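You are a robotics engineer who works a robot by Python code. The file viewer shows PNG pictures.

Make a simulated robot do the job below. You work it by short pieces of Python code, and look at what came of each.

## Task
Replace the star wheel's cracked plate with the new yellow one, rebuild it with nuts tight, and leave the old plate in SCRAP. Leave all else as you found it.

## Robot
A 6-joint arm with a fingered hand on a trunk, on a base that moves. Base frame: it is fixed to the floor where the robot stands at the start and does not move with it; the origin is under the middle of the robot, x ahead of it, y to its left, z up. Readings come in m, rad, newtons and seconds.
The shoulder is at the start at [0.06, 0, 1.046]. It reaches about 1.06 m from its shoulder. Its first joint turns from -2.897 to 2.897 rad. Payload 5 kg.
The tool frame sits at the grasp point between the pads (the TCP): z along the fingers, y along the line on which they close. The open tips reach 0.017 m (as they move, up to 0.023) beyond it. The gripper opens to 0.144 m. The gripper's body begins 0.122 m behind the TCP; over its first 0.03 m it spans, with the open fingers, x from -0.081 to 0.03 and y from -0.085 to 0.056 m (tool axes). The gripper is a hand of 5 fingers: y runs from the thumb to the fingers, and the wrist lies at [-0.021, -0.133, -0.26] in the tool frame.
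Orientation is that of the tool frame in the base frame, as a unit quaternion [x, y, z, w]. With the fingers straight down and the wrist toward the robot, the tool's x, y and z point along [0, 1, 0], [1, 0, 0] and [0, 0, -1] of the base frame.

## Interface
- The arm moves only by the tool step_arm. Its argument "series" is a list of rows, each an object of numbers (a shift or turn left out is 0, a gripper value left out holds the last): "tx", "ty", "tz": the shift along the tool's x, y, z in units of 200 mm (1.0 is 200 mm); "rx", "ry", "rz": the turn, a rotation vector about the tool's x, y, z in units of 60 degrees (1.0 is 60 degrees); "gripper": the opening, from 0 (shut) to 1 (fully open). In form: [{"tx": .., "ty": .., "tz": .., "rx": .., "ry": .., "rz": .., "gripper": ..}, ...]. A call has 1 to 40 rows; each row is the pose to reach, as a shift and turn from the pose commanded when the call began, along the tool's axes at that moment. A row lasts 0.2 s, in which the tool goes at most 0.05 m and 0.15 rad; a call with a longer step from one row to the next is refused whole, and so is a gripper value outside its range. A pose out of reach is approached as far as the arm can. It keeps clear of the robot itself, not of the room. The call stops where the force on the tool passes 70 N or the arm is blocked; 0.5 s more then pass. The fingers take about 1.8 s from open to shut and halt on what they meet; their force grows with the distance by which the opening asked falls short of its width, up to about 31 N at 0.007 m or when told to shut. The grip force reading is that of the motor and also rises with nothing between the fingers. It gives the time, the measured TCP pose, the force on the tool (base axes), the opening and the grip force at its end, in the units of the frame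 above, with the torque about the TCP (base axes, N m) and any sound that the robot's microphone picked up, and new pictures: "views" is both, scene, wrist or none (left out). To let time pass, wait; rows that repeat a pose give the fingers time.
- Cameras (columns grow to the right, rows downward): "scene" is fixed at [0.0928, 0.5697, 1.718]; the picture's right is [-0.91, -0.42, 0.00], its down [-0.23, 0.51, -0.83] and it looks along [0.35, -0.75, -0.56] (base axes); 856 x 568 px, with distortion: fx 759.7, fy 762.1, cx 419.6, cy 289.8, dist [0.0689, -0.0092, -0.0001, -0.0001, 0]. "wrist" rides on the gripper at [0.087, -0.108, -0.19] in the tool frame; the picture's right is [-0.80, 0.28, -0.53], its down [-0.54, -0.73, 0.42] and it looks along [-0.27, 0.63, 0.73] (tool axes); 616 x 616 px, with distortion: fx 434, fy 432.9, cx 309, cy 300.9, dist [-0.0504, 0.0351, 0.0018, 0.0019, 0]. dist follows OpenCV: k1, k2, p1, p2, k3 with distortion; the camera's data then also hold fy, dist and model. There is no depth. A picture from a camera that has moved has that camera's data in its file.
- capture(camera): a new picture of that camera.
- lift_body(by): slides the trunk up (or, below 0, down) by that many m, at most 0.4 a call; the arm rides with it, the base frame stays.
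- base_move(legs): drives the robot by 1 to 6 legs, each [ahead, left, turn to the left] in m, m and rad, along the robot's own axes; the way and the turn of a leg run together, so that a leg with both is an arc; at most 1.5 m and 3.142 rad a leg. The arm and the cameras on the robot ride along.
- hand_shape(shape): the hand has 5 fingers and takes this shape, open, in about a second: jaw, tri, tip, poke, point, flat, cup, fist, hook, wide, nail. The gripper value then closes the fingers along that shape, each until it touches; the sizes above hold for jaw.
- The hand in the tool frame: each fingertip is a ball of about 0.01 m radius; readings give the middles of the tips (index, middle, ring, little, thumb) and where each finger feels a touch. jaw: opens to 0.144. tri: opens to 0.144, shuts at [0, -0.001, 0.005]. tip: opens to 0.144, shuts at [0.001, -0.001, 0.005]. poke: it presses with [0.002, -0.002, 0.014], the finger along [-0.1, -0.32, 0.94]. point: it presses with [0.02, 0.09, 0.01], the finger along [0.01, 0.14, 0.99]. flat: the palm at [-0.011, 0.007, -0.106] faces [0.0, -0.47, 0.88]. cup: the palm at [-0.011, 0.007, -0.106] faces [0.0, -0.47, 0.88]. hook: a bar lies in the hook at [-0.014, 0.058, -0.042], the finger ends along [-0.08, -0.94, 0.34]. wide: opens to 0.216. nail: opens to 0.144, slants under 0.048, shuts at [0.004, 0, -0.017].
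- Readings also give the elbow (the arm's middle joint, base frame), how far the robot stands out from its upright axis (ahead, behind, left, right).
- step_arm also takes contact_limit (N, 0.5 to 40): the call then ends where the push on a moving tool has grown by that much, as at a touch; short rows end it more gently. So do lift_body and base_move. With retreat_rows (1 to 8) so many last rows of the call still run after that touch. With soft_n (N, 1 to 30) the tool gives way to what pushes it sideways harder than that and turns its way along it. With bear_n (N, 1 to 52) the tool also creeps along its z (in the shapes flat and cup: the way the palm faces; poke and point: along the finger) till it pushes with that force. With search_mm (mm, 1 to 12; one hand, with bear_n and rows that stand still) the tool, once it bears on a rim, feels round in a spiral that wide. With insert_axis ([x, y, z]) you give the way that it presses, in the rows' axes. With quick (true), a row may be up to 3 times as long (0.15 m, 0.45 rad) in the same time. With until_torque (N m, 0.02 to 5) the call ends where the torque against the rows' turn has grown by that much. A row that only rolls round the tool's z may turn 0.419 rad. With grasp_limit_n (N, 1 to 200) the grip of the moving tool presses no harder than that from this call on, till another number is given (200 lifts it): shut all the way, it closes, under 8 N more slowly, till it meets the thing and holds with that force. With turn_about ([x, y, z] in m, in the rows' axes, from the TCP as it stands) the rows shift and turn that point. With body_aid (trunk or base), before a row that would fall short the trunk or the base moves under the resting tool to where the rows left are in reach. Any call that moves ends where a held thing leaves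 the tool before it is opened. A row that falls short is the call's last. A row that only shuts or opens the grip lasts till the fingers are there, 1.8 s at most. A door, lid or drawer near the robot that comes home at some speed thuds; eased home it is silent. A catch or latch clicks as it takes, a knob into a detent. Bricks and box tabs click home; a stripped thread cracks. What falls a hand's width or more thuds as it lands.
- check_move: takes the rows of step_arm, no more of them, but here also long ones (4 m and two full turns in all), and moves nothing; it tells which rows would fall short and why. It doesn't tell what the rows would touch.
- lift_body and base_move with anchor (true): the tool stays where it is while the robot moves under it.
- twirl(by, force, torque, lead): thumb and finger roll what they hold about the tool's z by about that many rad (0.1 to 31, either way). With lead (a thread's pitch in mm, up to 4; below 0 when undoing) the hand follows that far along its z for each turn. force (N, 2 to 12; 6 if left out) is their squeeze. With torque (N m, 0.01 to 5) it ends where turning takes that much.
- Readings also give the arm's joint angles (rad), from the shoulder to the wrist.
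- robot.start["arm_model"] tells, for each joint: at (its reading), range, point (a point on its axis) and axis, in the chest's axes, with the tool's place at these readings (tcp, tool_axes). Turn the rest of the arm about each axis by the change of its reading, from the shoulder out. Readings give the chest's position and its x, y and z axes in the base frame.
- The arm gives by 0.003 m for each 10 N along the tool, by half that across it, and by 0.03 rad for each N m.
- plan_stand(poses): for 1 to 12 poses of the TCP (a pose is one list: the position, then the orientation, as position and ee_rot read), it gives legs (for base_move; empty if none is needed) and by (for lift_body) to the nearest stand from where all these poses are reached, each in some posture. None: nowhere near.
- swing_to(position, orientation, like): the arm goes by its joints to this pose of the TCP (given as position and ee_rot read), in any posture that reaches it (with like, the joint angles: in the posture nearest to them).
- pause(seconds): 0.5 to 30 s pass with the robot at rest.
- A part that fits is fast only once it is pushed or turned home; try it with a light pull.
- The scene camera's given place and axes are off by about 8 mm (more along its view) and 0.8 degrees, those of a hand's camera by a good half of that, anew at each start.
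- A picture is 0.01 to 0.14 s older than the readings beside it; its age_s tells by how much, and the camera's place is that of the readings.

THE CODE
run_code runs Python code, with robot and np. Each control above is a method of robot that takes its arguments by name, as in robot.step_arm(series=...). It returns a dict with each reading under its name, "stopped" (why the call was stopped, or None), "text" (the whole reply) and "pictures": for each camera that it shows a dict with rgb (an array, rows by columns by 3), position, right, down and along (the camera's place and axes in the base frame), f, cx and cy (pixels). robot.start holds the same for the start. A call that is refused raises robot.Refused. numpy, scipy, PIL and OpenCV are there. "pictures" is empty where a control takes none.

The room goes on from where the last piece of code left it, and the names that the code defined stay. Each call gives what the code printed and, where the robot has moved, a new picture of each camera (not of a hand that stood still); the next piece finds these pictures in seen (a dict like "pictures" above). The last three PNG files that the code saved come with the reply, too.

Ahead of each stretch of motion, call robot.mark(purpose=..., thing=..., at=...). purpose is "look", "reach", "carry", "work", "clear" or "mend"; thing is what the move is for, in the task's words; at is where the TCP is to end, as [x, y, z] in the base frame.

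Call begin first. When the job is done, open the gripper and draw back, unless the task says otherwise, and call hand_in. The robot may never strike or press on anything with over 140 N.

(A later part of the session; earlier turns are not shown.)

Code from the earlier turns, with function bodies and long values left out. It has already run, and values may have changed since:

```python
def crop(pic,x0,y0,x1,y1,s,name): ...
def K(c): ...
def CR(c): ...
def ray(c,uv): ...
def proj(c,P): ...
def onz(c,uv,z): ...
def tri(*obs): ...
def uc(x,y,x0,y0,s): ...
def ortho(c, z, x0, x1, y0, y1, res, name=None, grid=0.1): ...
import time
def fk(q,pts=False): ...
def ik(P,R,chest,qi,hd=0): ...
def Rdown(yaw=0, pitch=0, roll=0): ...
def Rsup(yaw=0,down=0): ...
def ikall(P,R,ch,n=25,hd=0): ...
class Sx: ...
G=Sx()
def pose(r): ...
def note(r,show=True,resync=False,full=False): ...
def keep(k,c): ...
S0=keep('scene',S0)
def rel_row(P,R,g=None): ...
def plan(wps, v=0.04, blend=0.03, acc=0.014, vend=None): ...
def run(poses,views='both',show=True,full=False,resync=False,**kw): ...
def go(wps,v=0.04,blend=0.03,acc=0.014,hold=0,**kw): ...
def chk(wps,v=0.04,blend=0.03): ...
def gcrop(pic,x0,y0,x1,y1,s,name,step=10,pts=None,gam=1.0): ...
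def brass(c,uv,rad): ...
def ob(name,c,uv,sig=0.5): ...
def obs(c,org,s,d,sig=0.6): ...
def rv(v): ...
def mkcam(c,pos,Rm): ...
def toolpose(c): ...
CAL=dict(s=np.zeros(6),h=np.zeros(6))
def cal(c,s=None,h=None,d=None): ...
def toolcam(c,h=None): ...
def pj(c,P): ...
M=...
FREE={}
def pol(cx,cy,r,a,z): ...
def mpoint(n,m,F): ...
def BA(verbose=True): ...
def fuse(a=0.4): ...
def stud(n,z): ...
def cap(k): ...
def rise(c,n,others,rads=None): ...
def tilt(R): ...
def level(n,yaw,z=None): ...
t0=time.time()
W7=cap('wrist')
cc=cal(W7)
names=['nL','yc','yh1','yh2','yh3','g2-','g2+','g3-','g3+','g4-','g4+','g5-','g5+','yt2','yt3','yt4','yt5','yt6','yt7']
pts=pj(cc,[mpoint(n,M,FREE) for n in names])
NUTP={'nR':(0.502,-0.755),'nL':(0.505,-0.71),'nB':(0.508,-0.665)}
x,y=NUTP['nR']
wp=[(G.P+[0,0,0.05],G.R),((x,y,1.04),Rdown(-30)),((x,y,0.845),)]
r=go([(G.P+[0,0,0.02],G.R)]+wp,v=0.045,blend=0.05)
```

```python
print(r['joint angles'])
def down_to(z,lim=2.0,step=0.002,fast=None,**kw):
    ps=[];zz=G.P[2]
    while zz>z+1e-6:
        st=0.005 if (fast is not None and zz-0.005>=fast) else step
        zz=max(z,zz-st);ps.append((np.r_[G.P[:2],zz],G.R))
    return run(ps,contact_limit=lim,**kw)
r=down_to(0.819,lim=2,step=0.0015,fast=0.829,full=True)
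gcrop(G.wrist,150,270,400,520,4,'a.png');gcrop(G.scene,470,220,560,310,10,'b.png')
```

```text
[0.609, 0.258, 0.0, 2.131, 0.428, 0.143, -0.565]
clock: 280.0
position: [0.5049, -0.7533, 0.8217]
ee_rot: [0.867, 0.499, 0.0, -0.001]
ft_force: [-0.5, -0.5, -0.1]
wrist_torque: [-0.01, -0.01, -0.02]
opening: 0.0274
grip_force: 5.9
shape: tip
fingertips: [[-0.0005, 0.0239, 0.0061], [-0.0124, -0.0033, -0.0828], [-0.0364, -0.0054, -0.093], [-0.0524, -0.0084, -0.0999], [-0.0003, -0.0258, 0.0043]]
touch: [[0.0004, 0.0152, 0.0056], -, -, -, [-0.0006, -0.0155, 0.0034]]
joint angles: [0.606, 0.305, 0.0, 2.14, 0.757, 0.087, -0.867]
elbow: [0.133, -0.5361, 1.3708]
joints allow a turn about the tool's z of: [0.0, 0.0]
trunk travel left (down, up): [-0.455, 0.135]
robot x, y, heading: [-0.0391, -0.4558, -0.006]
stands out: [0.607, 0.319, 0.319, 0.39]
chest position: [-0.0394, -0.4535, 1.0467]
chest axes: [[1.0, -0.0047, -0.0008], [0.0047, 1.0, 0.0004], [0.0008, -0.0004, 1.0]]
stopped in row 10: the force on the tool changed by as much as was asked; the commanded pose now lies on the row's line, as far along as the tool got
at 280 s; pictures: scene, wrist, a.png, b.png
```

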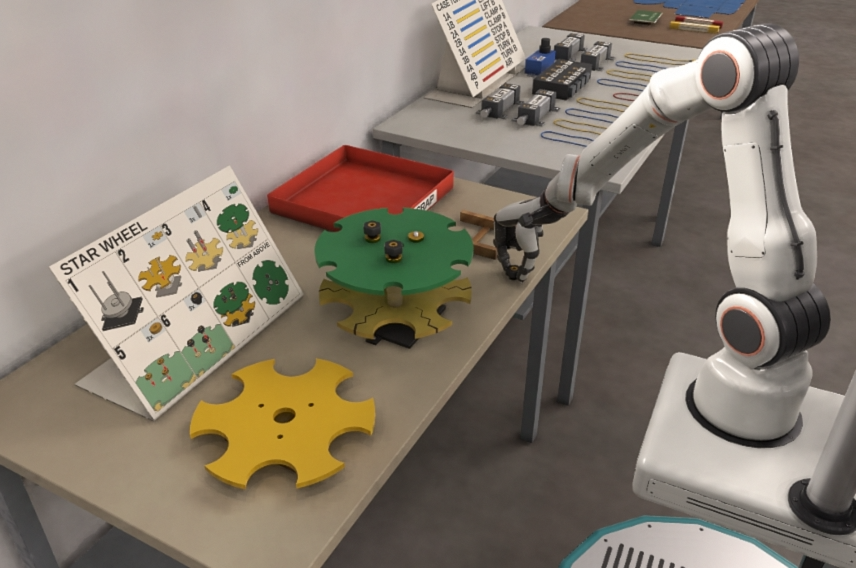

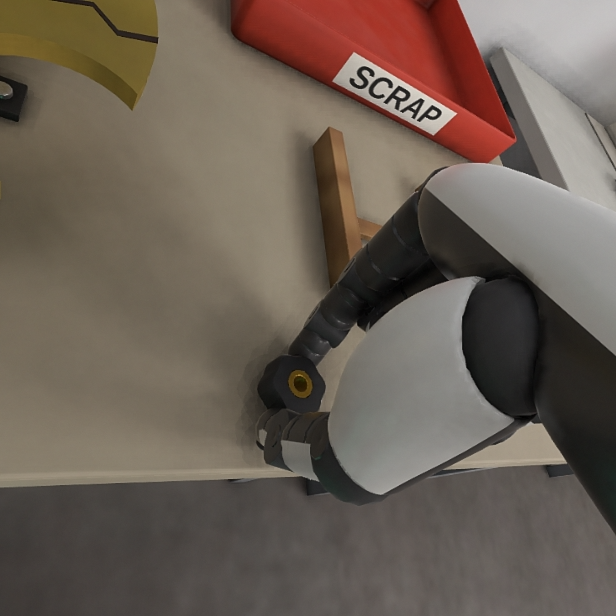

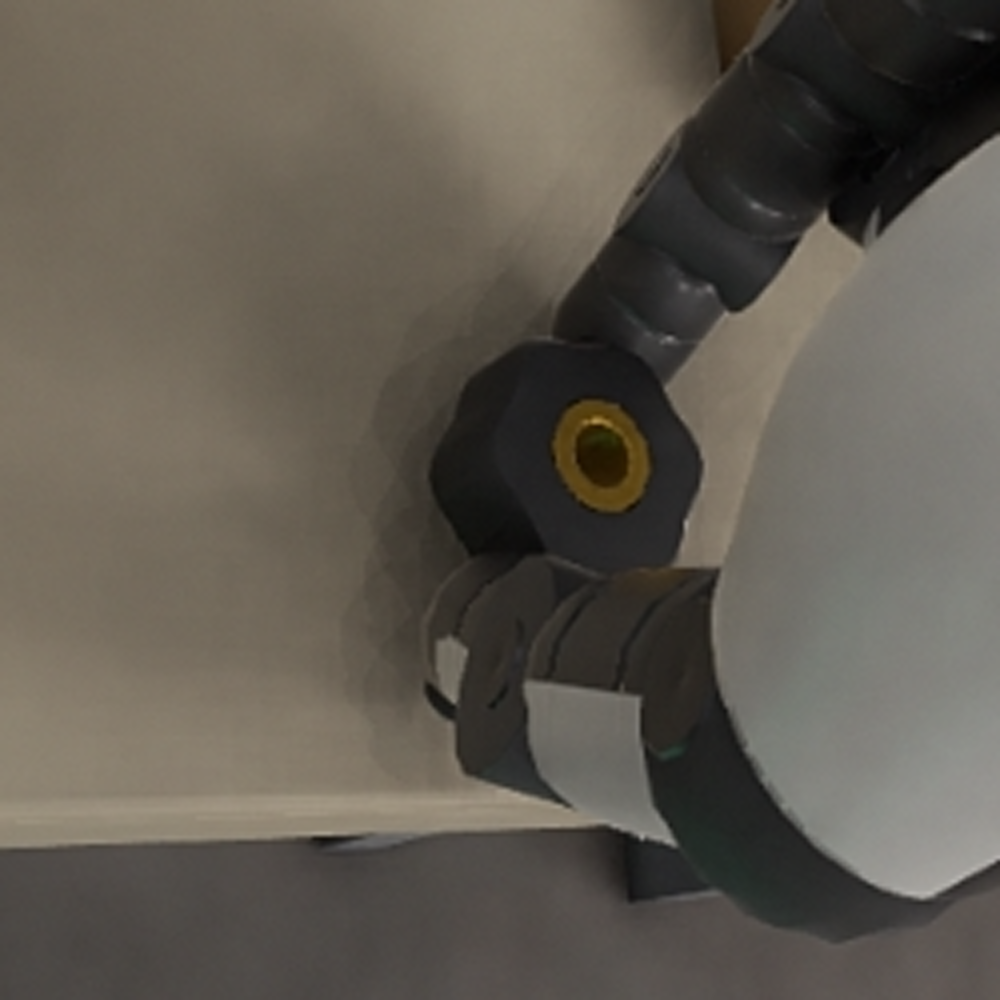

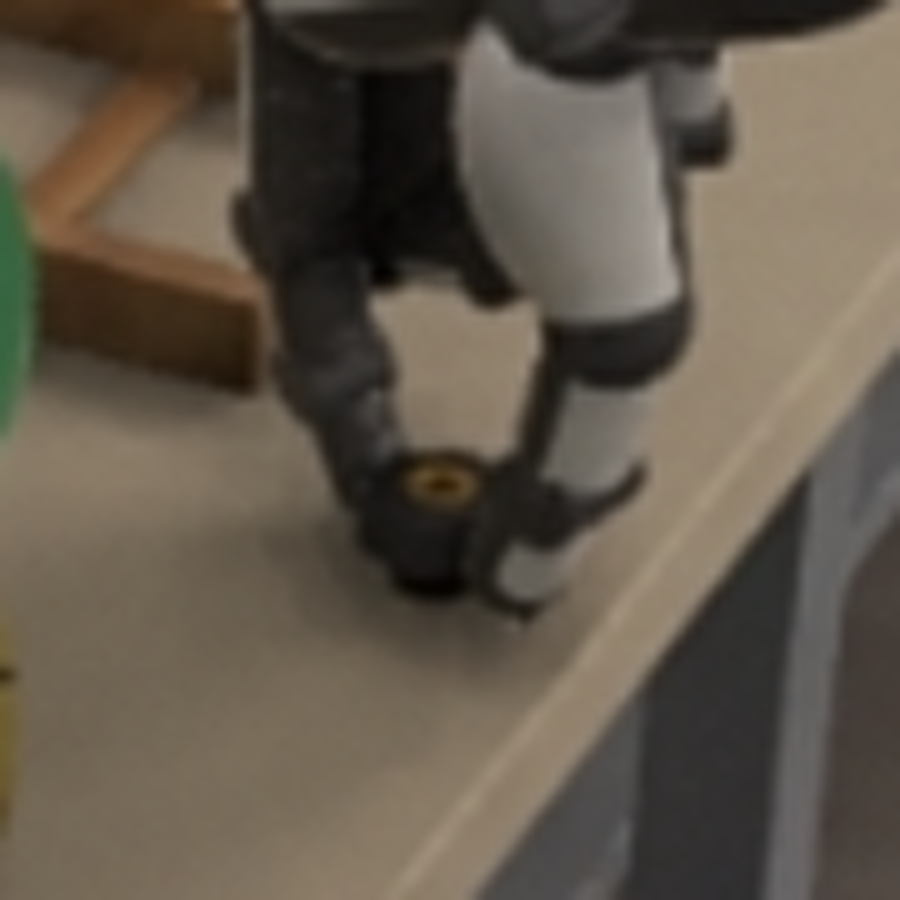

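```python
PARK={}
PARK['nR']=G.P.copy()
robot.mark(purpose='clear',thing='first nut',at=list(G.P+[0,0,0.03]))
r=run([(G.P,G.R,0.34)],views=None)
robot.mark(purpose='reach',thing='second nut',at=list(stud('nL',0.999)))
P0=G.P.copy()
r=go([(P0+[0,0,0.03],G.R),((P0[0],P0[1],1.05),Rdown(-15)),(stud('nL',1.06),Rdown(-34)),(stud('nL',1.028),)],v=0.045,blend=0.04);fuse()
W=G.wrist
pts=pj(cal(W),[mpoint(n,M,FREE) for n in ['nB','nL']]+[stud('nR',0.976),stud('nR',0.986)]);print(pts)
gcrop(W,150,220,450,520,4,'a.png',pts=pts);gcrop(G.scene,470,220,560,310,10,'b.png')
```

```text
t281.7 P [ 0.505  -0.7533  0.8218] dP(mm) [0.1 0.  0.1] dR(mrad) [ 1.  -1.7 -0. ] F [-0.1, -0.3, -0.4] T [0.03, -0.03, 0.0] op 0.0498 gf 0.0 stop None
    {'mean force': [-0.01, 0.1, -0.17], "joints allow a turn about the tool's z of": [0.0, 0.0]}
t285.8 P [ 0.6455 -0.4744  1.0281] dP(mm) [-2.8 -0.3  0.1] dR(mrad) [-5.3 -2.8  6.3] F [0.6, -0.7, 1.0] T [0.0, 0.01, -0.01] op 0.0499 gf 0.1 stop None
    {"joints allow a turn about the tool's z of": [1.745, -2.443]}
[[314.2185 290.5869]
 [273.2403 392.9462]
 [356.2267 402.7954]
 [365.0822 399.2758]]
at 286 s; pictures: scene, wrist, a.png, b.png
```

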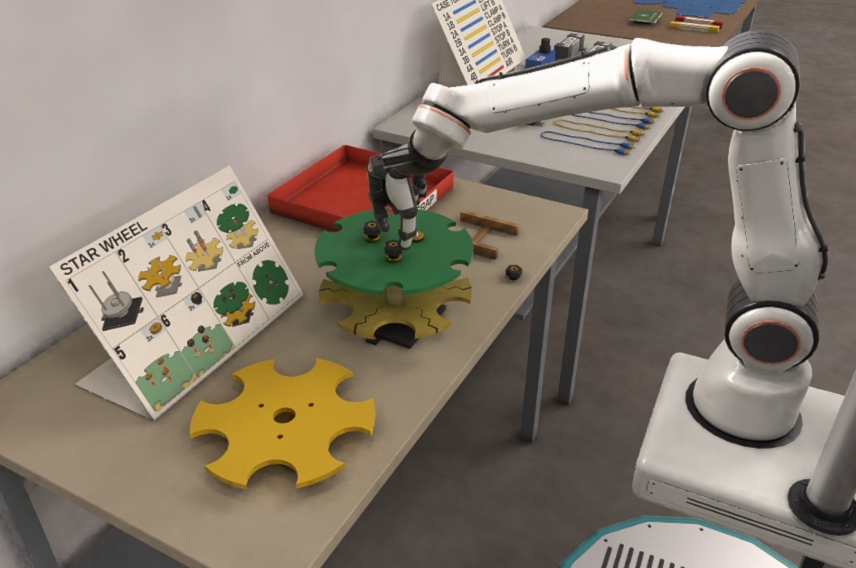

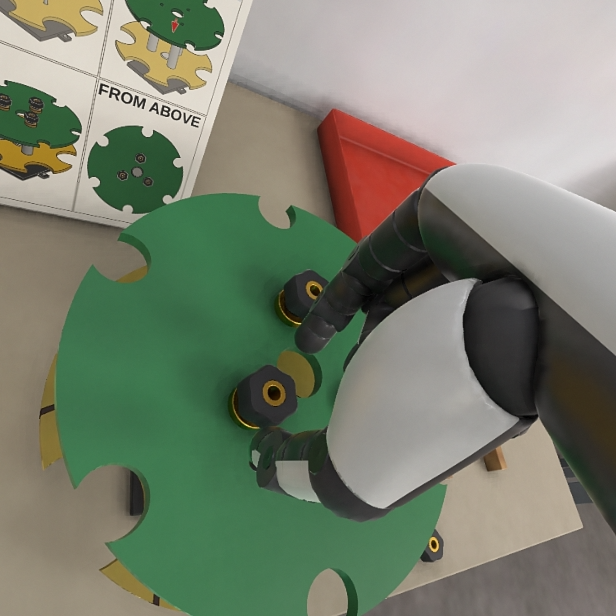

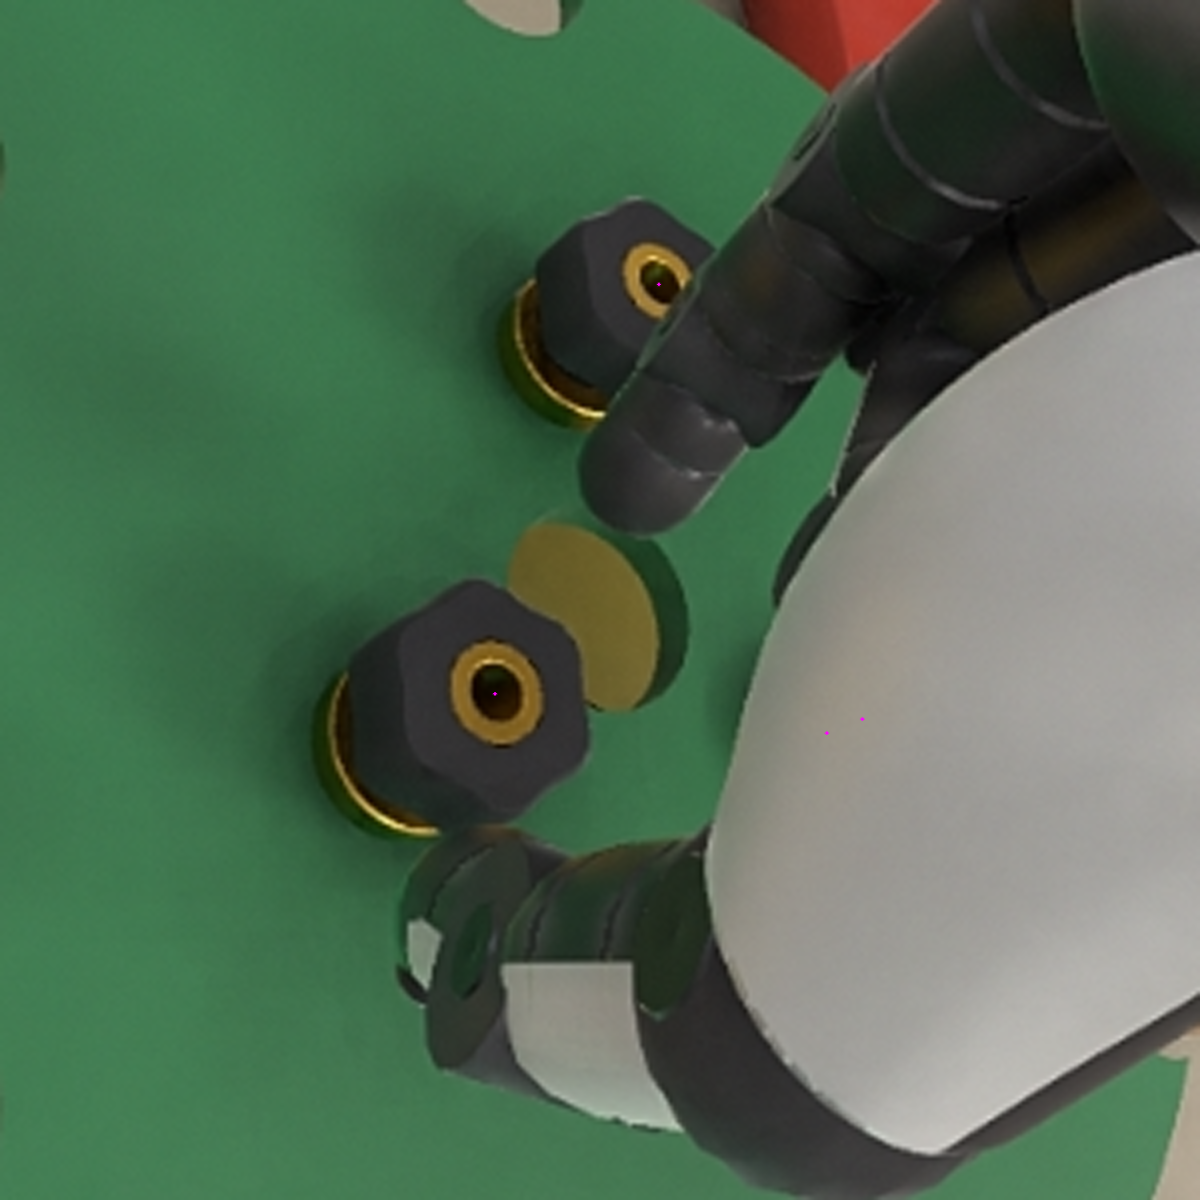

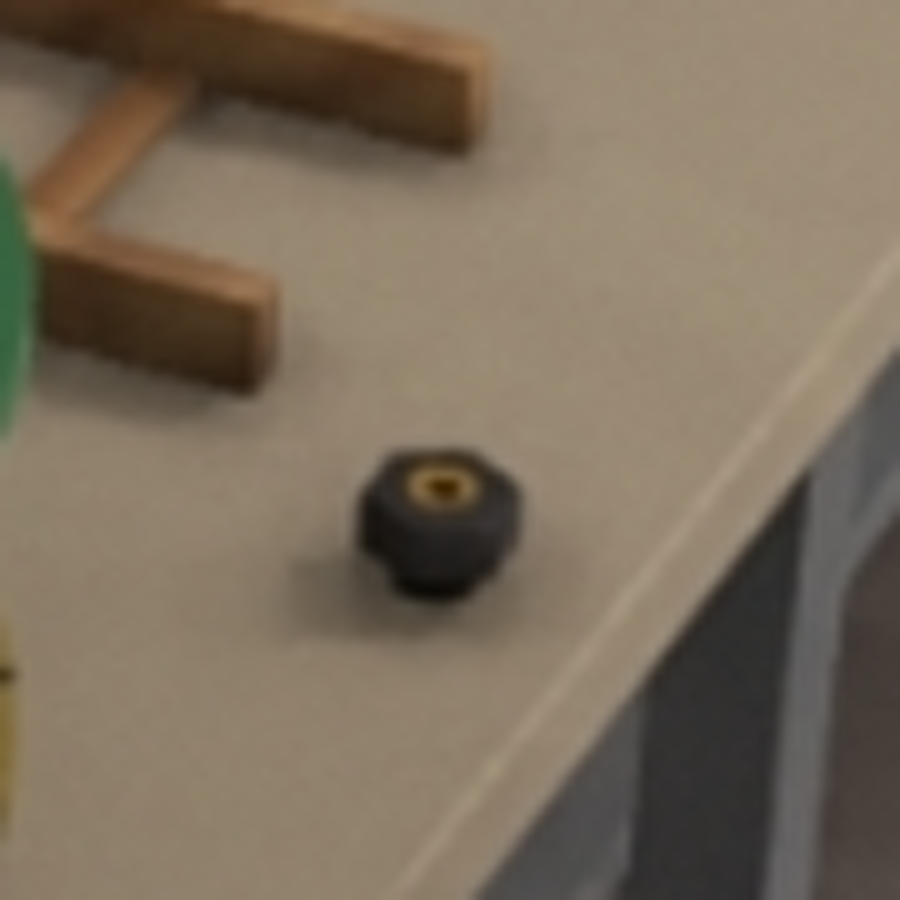

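```python
def sync():
    c=G.wrist
    if np.allclose(c['P'],G.r['position']): G.P,G.R=toolpose(c)
    else: G.P,G.R=pose(G.r)
def undo(n,yaw,maxc=5):
    for i in range(maxc):
        if i and (tilt(G.R)>1.8 or np.linalg.norm((G.P-stud(n,0))[:2])>0.003): level(n,yaw)
        r=note(robot.twirl(by=-31,force=8,lead=-1.25),resync=True);print('tilt',tilt(G.R))
        if r['stopped'] or r['grip_force']>1: break
    return r
sync()
r=go([(stud('nL',0.999),Rdown(-34))],v=0.02,contact_limit=6,views=None)
if not r['stopped']:
    robot.mark(purpose='work',thing='second nut',at=list(stud('nL',1.01)))
    r=undo('nL',-34)
W=cap('wrist');gcrop(W,150,270,400,520,4,'a.png')
```

```text
t287.3 P [ 0.6474 -0.475   0.9994] dP(mm) [-0.9 -0.9  0.4] dR(mrad) [ 2.6  3.6 -0.9] F [0.3, 0.2, -0.6] T [0.0, 0.0, -0.04] op 0.0499 gf 0.1 stop None
    {"joints allow a turn about the tool's z of": [1.745, -0.524]}
t355.7 P [ 0.6508 -0.4737  1.001 ] dP(mm) [0. 0. 0.] dR(mrad) [0. 0. 0.] F [-0.2, 0.4, 0.8] T [-0.02, -0.03, -0.01] op 0.0406 gf 0.1 stop None
    {'mean force': [0.06, 0.1, 0.17], 'fingers rolled': -5.411, 'strokes': 6}
tilt 0.5729939904055938
t421.5 P [ 0.6483 -0.4744  1.003 ] dP(mm) [0. 0. 0.] dR(mrad) [0. 0. 0.] F [0.7, -0.3, 0.1] T [-0.01, 0.01, 0.0] op 0.0571 gf 0.1 stop None
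    {'mean force': [0.07, 0.03, -0.13], 'fingers rolled': -5.236, 'strokes': 5}
tilt 0.9863363029455268
t497.9 P [ 0.6477 -0.474   1.0089] dP(mm) [0. 0. 0.] dR(mrad) [0. 0. 0.] F [0.1, -1.0, 0.9] T [0.01, -0.02, 0.01] op 0.0517 gf 0.1 stop None
    {'mean force': [0.05, 0.05, -0.02], 'fingers rolled': -11.345, 'strokes': 5}
tilt 1.218370305128921
t531.9 P [ 0.6488 -0.4735  1.0125] dP(mm) [0. 0. 0.] dR(mrad) [0. 0. 0.] F [-0.2, -0.1, -0.8] T [-0.02, 0.0, 0.0] op 0.0264 gf 8.0 stop it has come off its thread and is still held
    {'touch': [[0.0005, 0.0162, 0.0061], None, None, None, [-0.0007, -0.0155, 0.0037]], 'fingers rolled': -3.142, 'strokes': 3}
tilt 1.9208687114614789
at 532 s; pictures: scene, wrist, a.png
```

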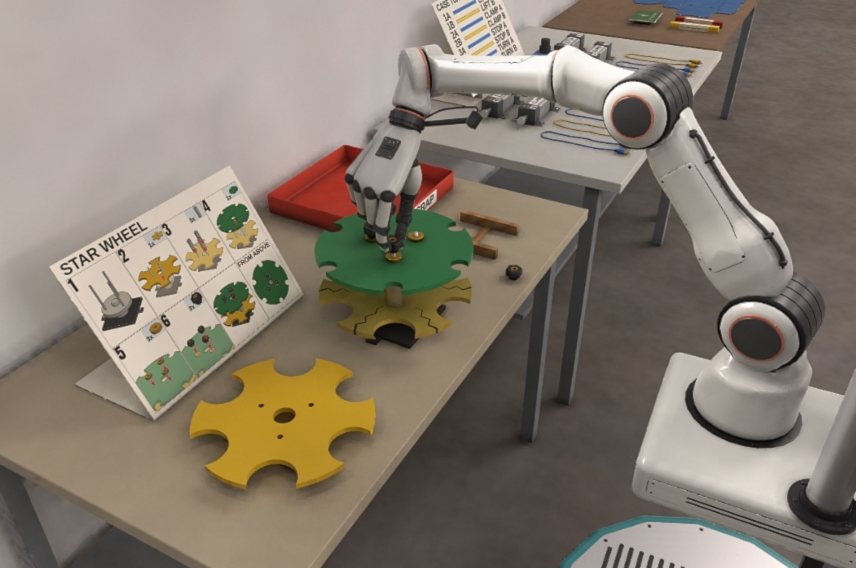

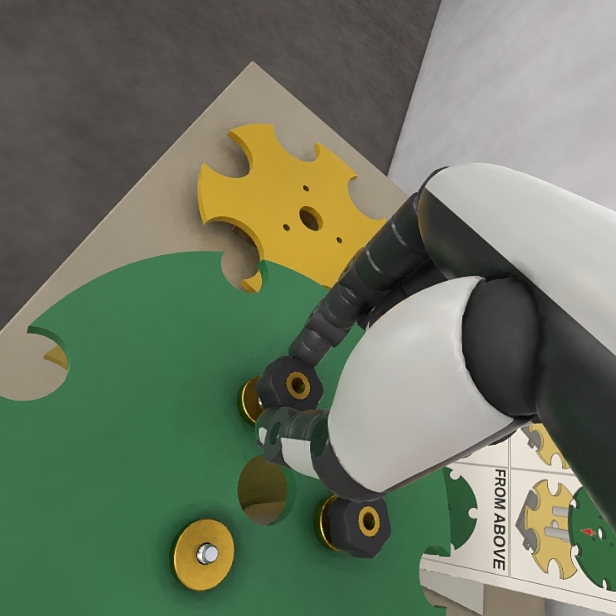

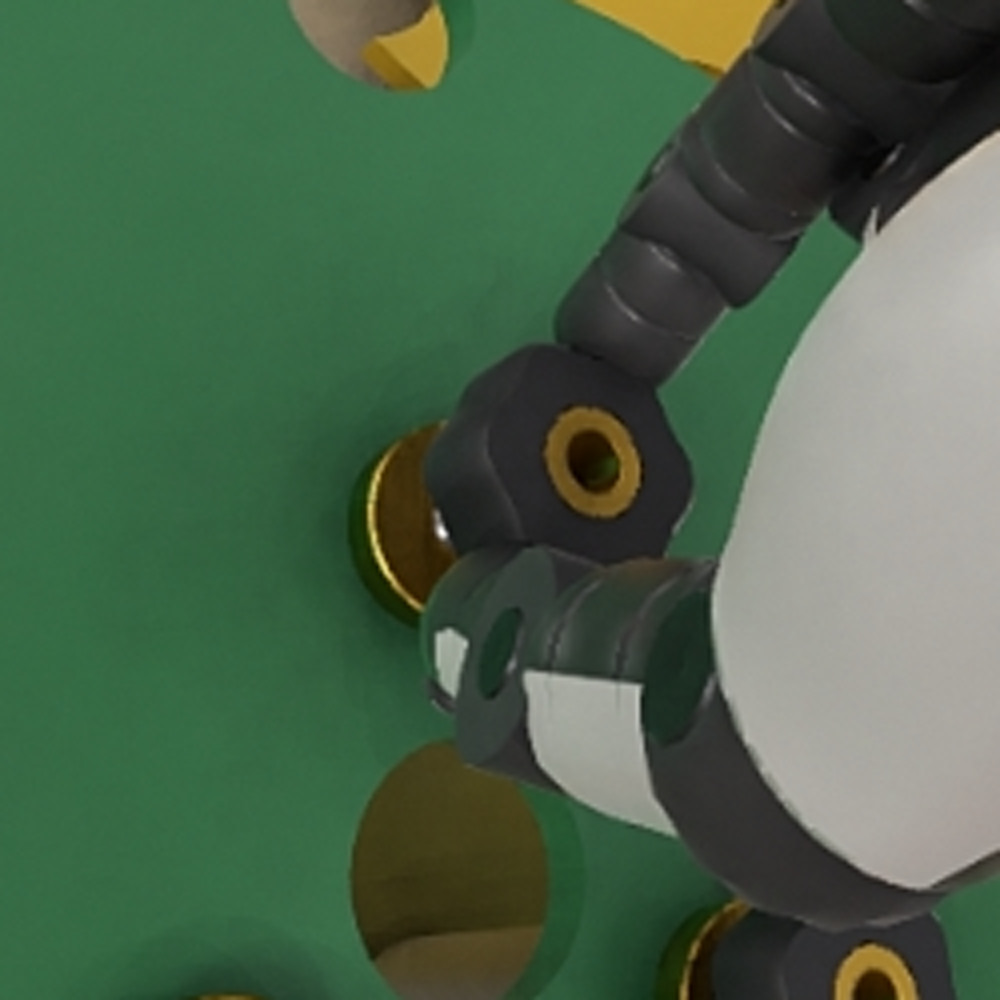

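```python
W8=W
gcrop(W8,150,490,270,610,8,'c.png',pts=pj(cal(W8),[stud('nR',z) for z in (0.97,0.976,0.982)]))
def park_nut(n,label,yaw):
    x,y=NUTP[n]
    robot.mark(purpose='carry',thing=label,at=[x,y,0.823])
    r=go([(G.P+[0,0,0.02],G.R),(G.P+[0,0,0.055],G.R),((x,y,1.05),Rdown(yaw)),((x,y,0.836),)],v=0.045,blend=0.05);sync()
    if r['stopped'] or r['grip_force']<2: return r
    return down_to(0.818,lim=2,step=0.0015,fast=0.829)
r=park_nut('nL','second nut',-10);print(r['joint angles'])
gcrop(G.wrist,150,270,400,520,4,'a.png');gcrop(G.scene,470,220,560,310,10,'b.png')
```

```text
t536.8 P [ 0.5054 -0.7121  0.8369] dP(mm) [ 0.4 -2.1  0.9] dR(mrad) [ 2.6 -3.1  0.4] F [-0.4, -1.1, -0.3] T [-0.01, -0.03, -0.01] op 0.0291 gf 5.6 stop None
    {'touch': [[0.001, 0.0157, 0.0058], None, None, None, [-0.0009, -0.0165, 0.0042]], "joints allow a turn about the tool's z of": [0.175, -1.745]}
t539.0 P [ 0.506  -0.7105  0.8238] dP(mm) [0. 0. 0.] dR(mrad) [0. 0. 0.] F [-1.1, 0.1, 1.2] T [0.0, -0.01, 0.02] op 0.0297 gf 6.1 stop stopped in row 9: the force on the tool changed by as much as was asked; the commanded pose now lies on the row's line, as far along as the tool got
    {'touch': [[0.0012, 0.0165, 0.0049], None, None, None, [-0.0016, -0.0161, 0.0035]], "joints allow a turn about the tool's z of": [0.175, -1.745], 'stopped in row 9': "the force on the tool changed by as much as was asked; the commanded pose now lies on the row's line, as far along as the tool got"}
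[0.623, 0.291, 0.0, 2.152, 1.14, 0.332, -1.663]
at 539 s; pictures: scene, wrist, c.png, a.png, b.png
```

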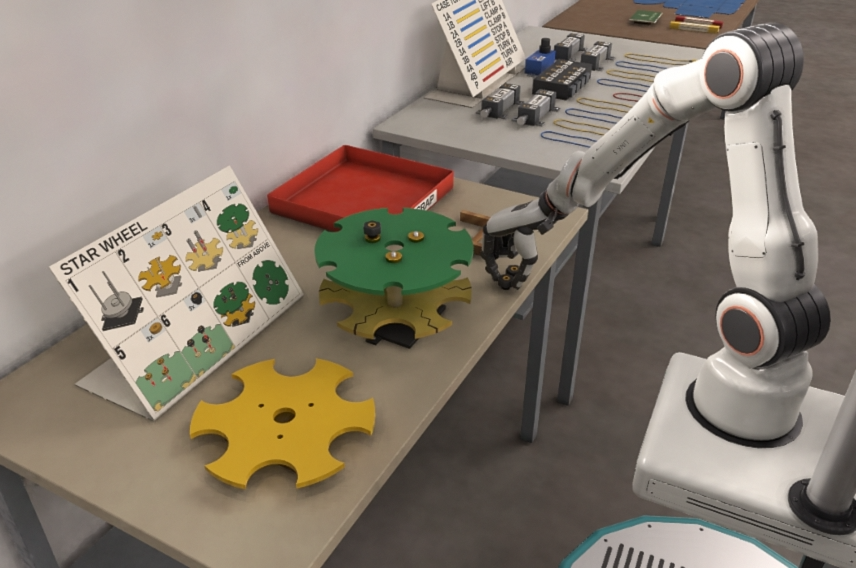

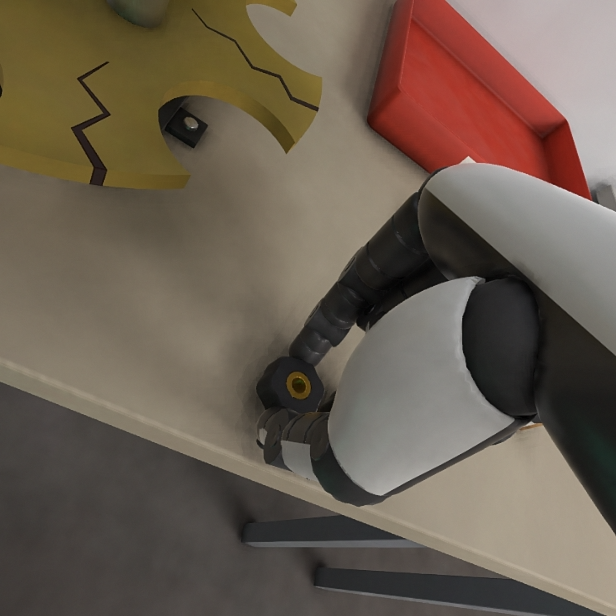

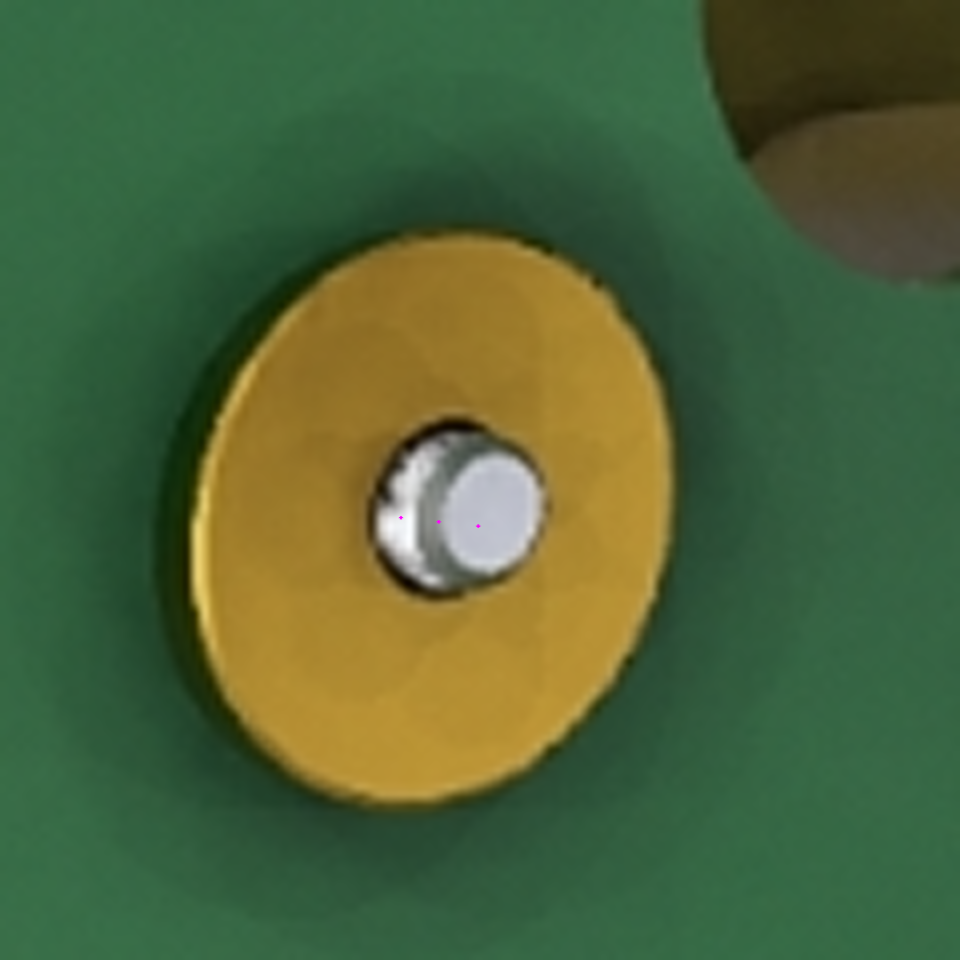

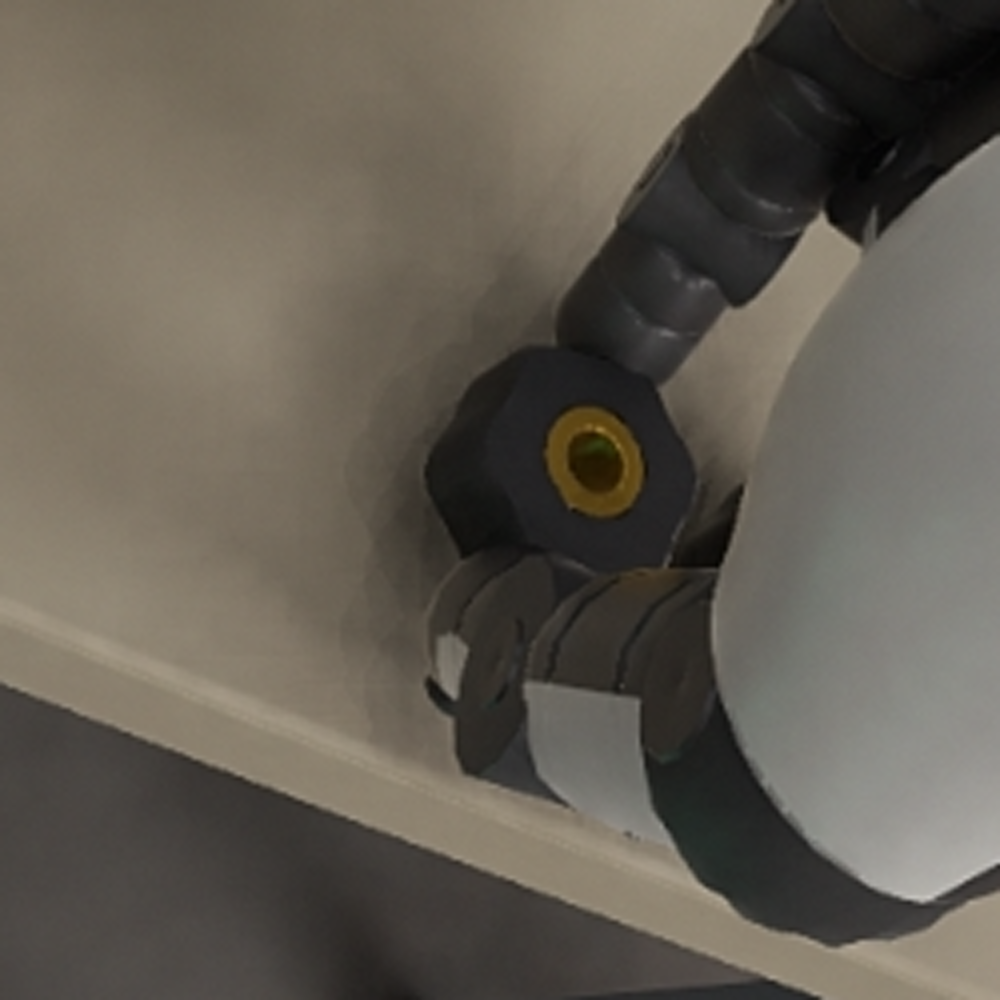

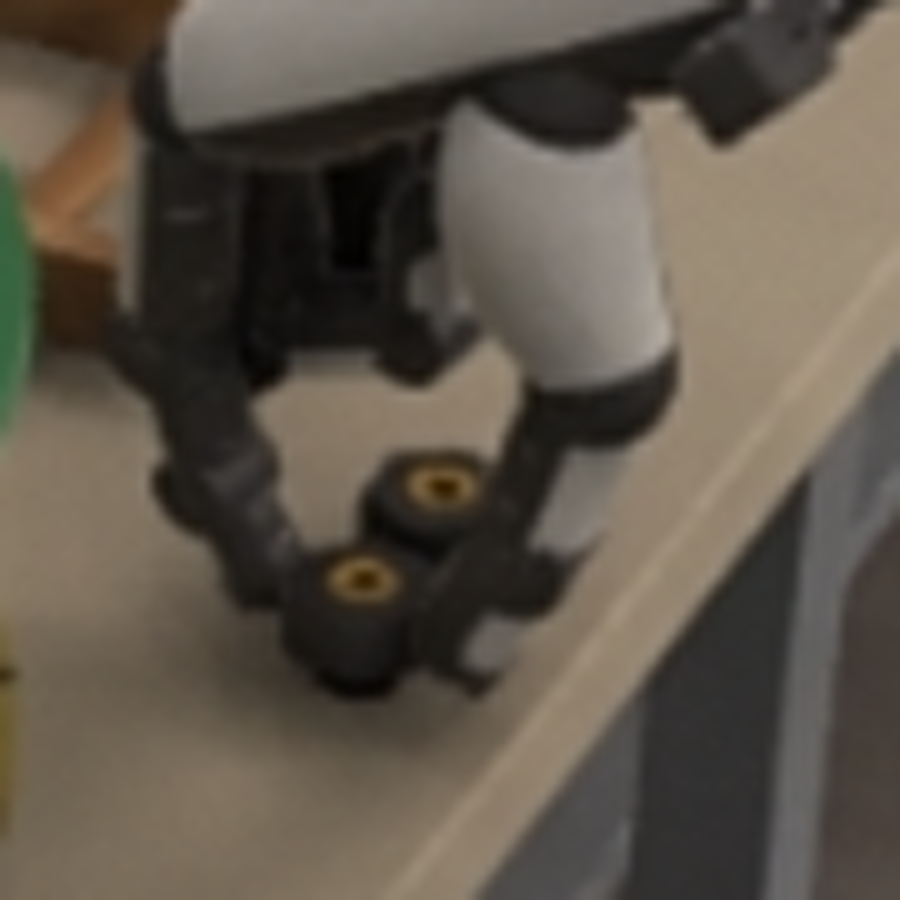

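```python
PARK['nL']=G.P.copy()
robot.mark(purpose='clear',thing='second nut',at=list(G.P+[0,0,0.03]))
r=run([(G.P,G.R,0.34)],views=None)
robot.mark(purpose='reach',thing='third nut',at=list(stud('nB',0.999)))
P0=G.P.copy()
r=go([(P0+[0,0,0.03],G.R),((P0[0],P0[1],1.05),Rdown(-15)),(stud('nB',1.06),Rdown(-34)),(stud('nB',1.028),)],v=0.045,blend=0.04);sync()
W=G.wrist
pts=pj(cal(W),[mpoint(n,M,FREE) for n in ['nB']]+[stud('nL',0.976),stud('nL',0.984),stud('nR',0.976),stud('nR',0.984)]);print(pts)
gcrop(W,130,316,430,616,4,'a.png',pts=pts);gcrop(G.scene,470,220,560,310,10,'b.png')
```

```text
t540.7 P [ 0.5063 -0.711   0.8227] dP(mm) [ 0.3 -0.5 -1.1] dR(mrad) [0. 0. 0.] F [-0.1, 0.2, -0.4] T [0.04, 0.01, 0.0] op 0.0492 gf 0.1 stop None
    {'mean force': [-0.03, 0.12, 0.46], "joints allow a turn about the tool's z of": [0.175, -1.745]}
t545.0 P [ 0.7168 -0.5195  1.0268] dP(mm) [-0.1  0.8 -1.2] dR(mrad) [ 3.6 -2.6  8.1] F [0.0, 0.0, 0.0] T [0.04, -0.02, 0.0] op 0.0493 gf 0.0 stop None
    {"joints allow a turn about the tool's z of": [1.222, -1.92]}
[[275.0224 397.5301]
 [193.1441 553.3341]
 [198.6943 553.6187]
 [327.8789 526.4282]
 [335.6431 525.9856]]
at 545 s; pictures: scene, wrist, a.png, b.png
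```

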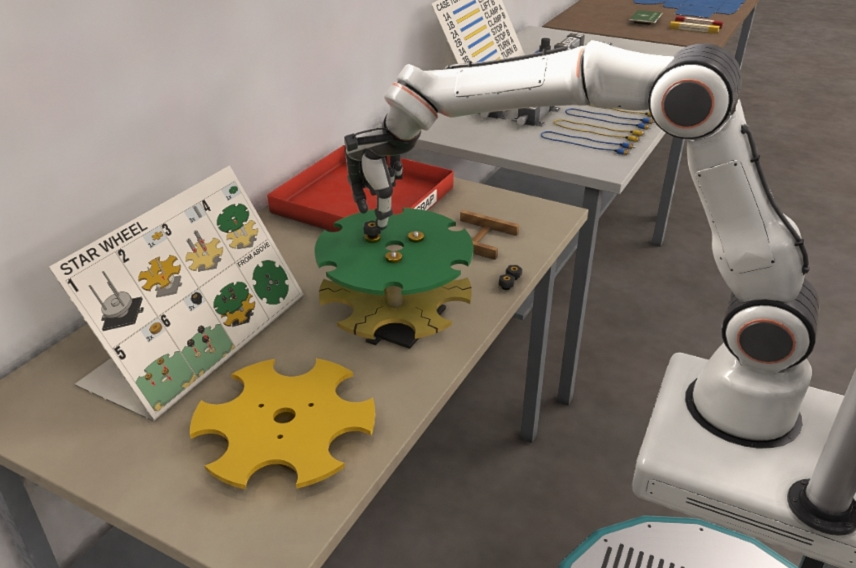

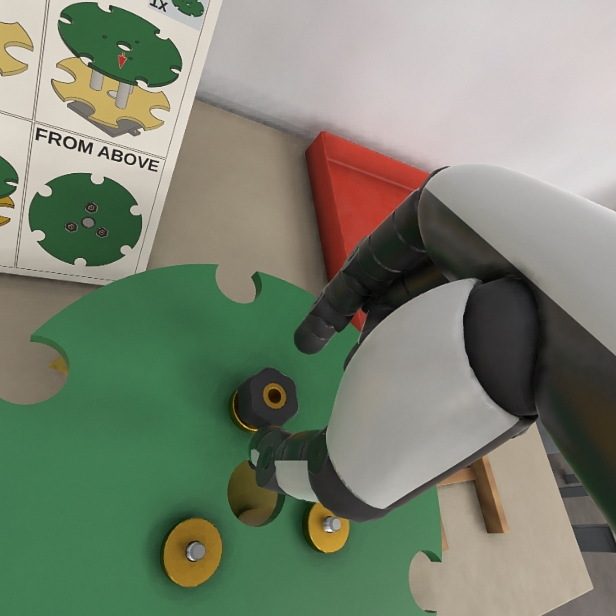

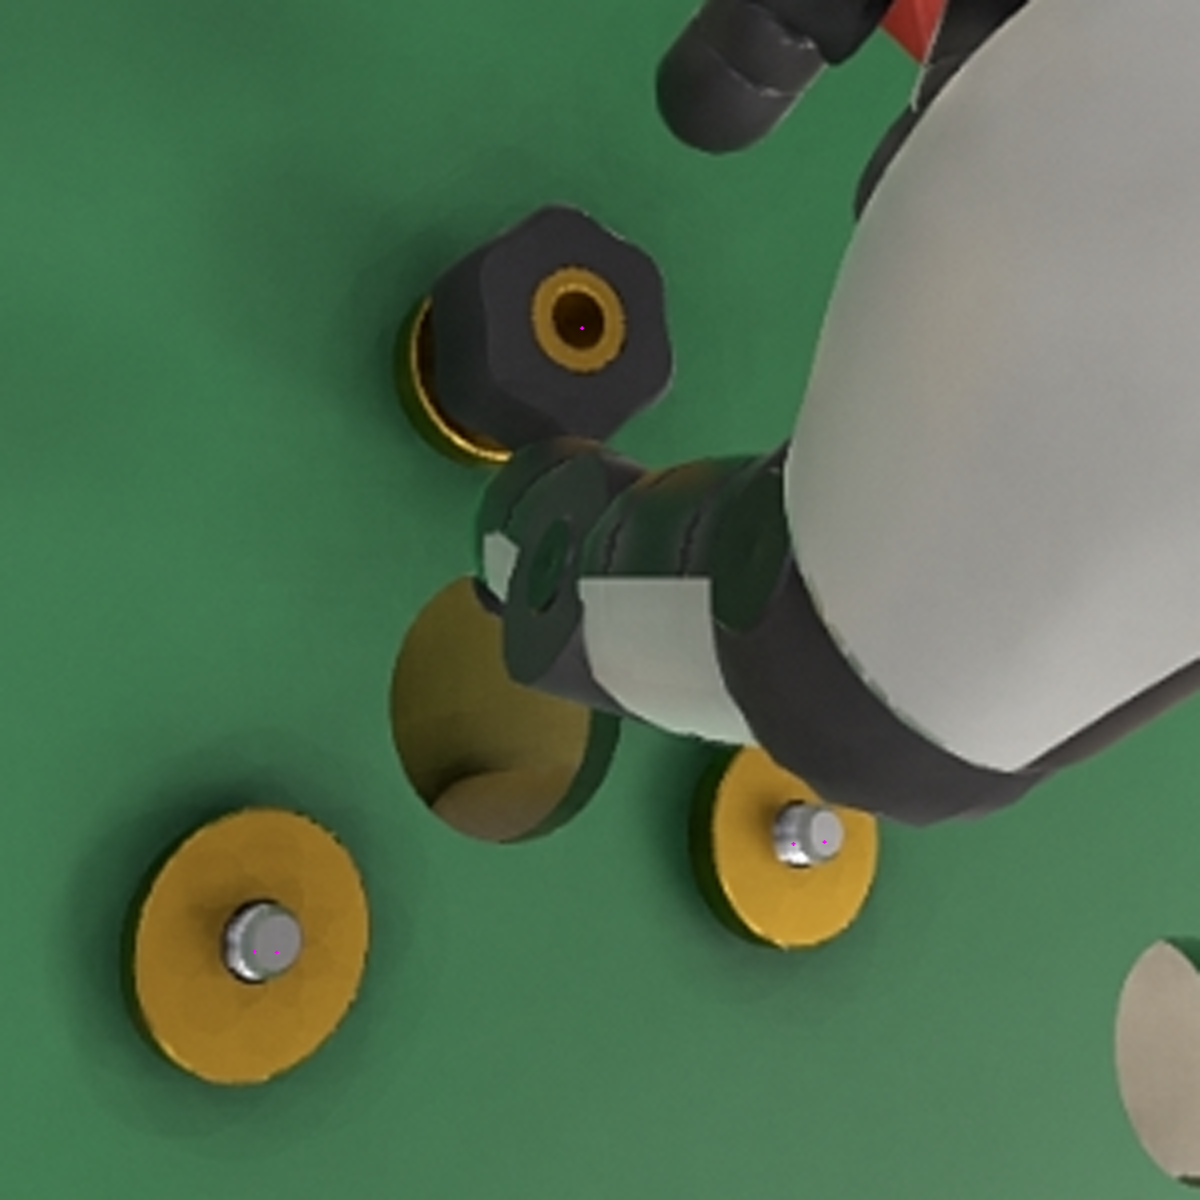

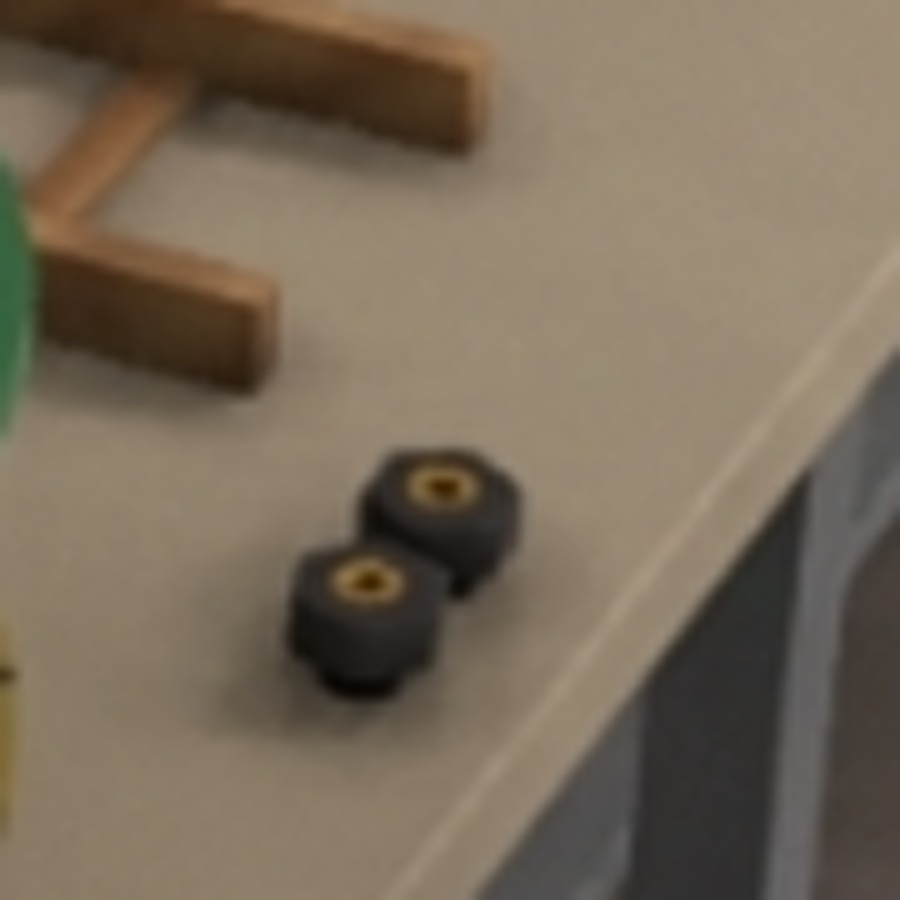

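```python
W9=W
r=go([(stud('nB',0.9985)+[0.0004,0.0004,0],Rdown(-34))],v=0.02,contact_limit=6,views=None)
if not r['stopped']:
    robot.mark(purpose='work',thing='third nut',at=list(stud('nB',1.01)))
    r=undo('nB',-34)
W=cap('wrist');gcrop(W,150,270,400,520,4,'a.png')
```

```text
t546.5 P [ 0.7173 -0.521   0.9989] dP(mm) [ 0.  -1.1  0.4] dR(mrad) [-6.2 -1.1 -0.9] F [0.2, -0.5, 0.7] T [0.0, 0.0, 0.02] op 0.0493 gf 0.1 stop None
    {"joints allow a turn about the tool's z of": [1.222, -2.094]}
t622.5 P [ 0.7176 -0.5206  1.002 ] dP(mm) [0. 0. 0.] dR(mrad) [0. 0. 0.] F [0.6, 0.0, -0.6] T [-0.01, 0.03, 0.01] op 0.0394 gf 0.0 stop None
    {'mean force': [0.05, -0.22, -0.02], 'fingers rolled': -10.123, 'strokes': 7}
tilt 1.0811587626767356
t696.3 P [ 0.717 -0.521  1.003] dP(mm) [0. 0. 0.] dR(mrad) [0. 0. 0.] F [0.6, 0.7, 0.1] T [0.01, 0.01, 0.02] op 0.0374 gf 0.0 stop None
    {'mean force': [-0.19, 0.15, 0.01], 'fingers rolled': -8.378, 'strokes': 6}
tilt 1.5073196433134464
t767.2 P [ 0.7174 -0.5197  1.0107] dP(mm) [0. 0. 0.] dR(mrad) [0. 0. 0.] F [-0.2, 0.3, 0.7] T [-0.01, -0.02, 0.0] op 0.0241 gf 8.2 stop it has come off its thread and is still held
    {'touch': [[0.0005, 0.0146, 0.0059], None, None, None, [0.0003, -0.0163, 0.0056]], 'fingers rolled': -8.378, 'strokes': 6}
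tilt 2.658890560235141
at 767 s; pictures: scene, wrist, a.png
```

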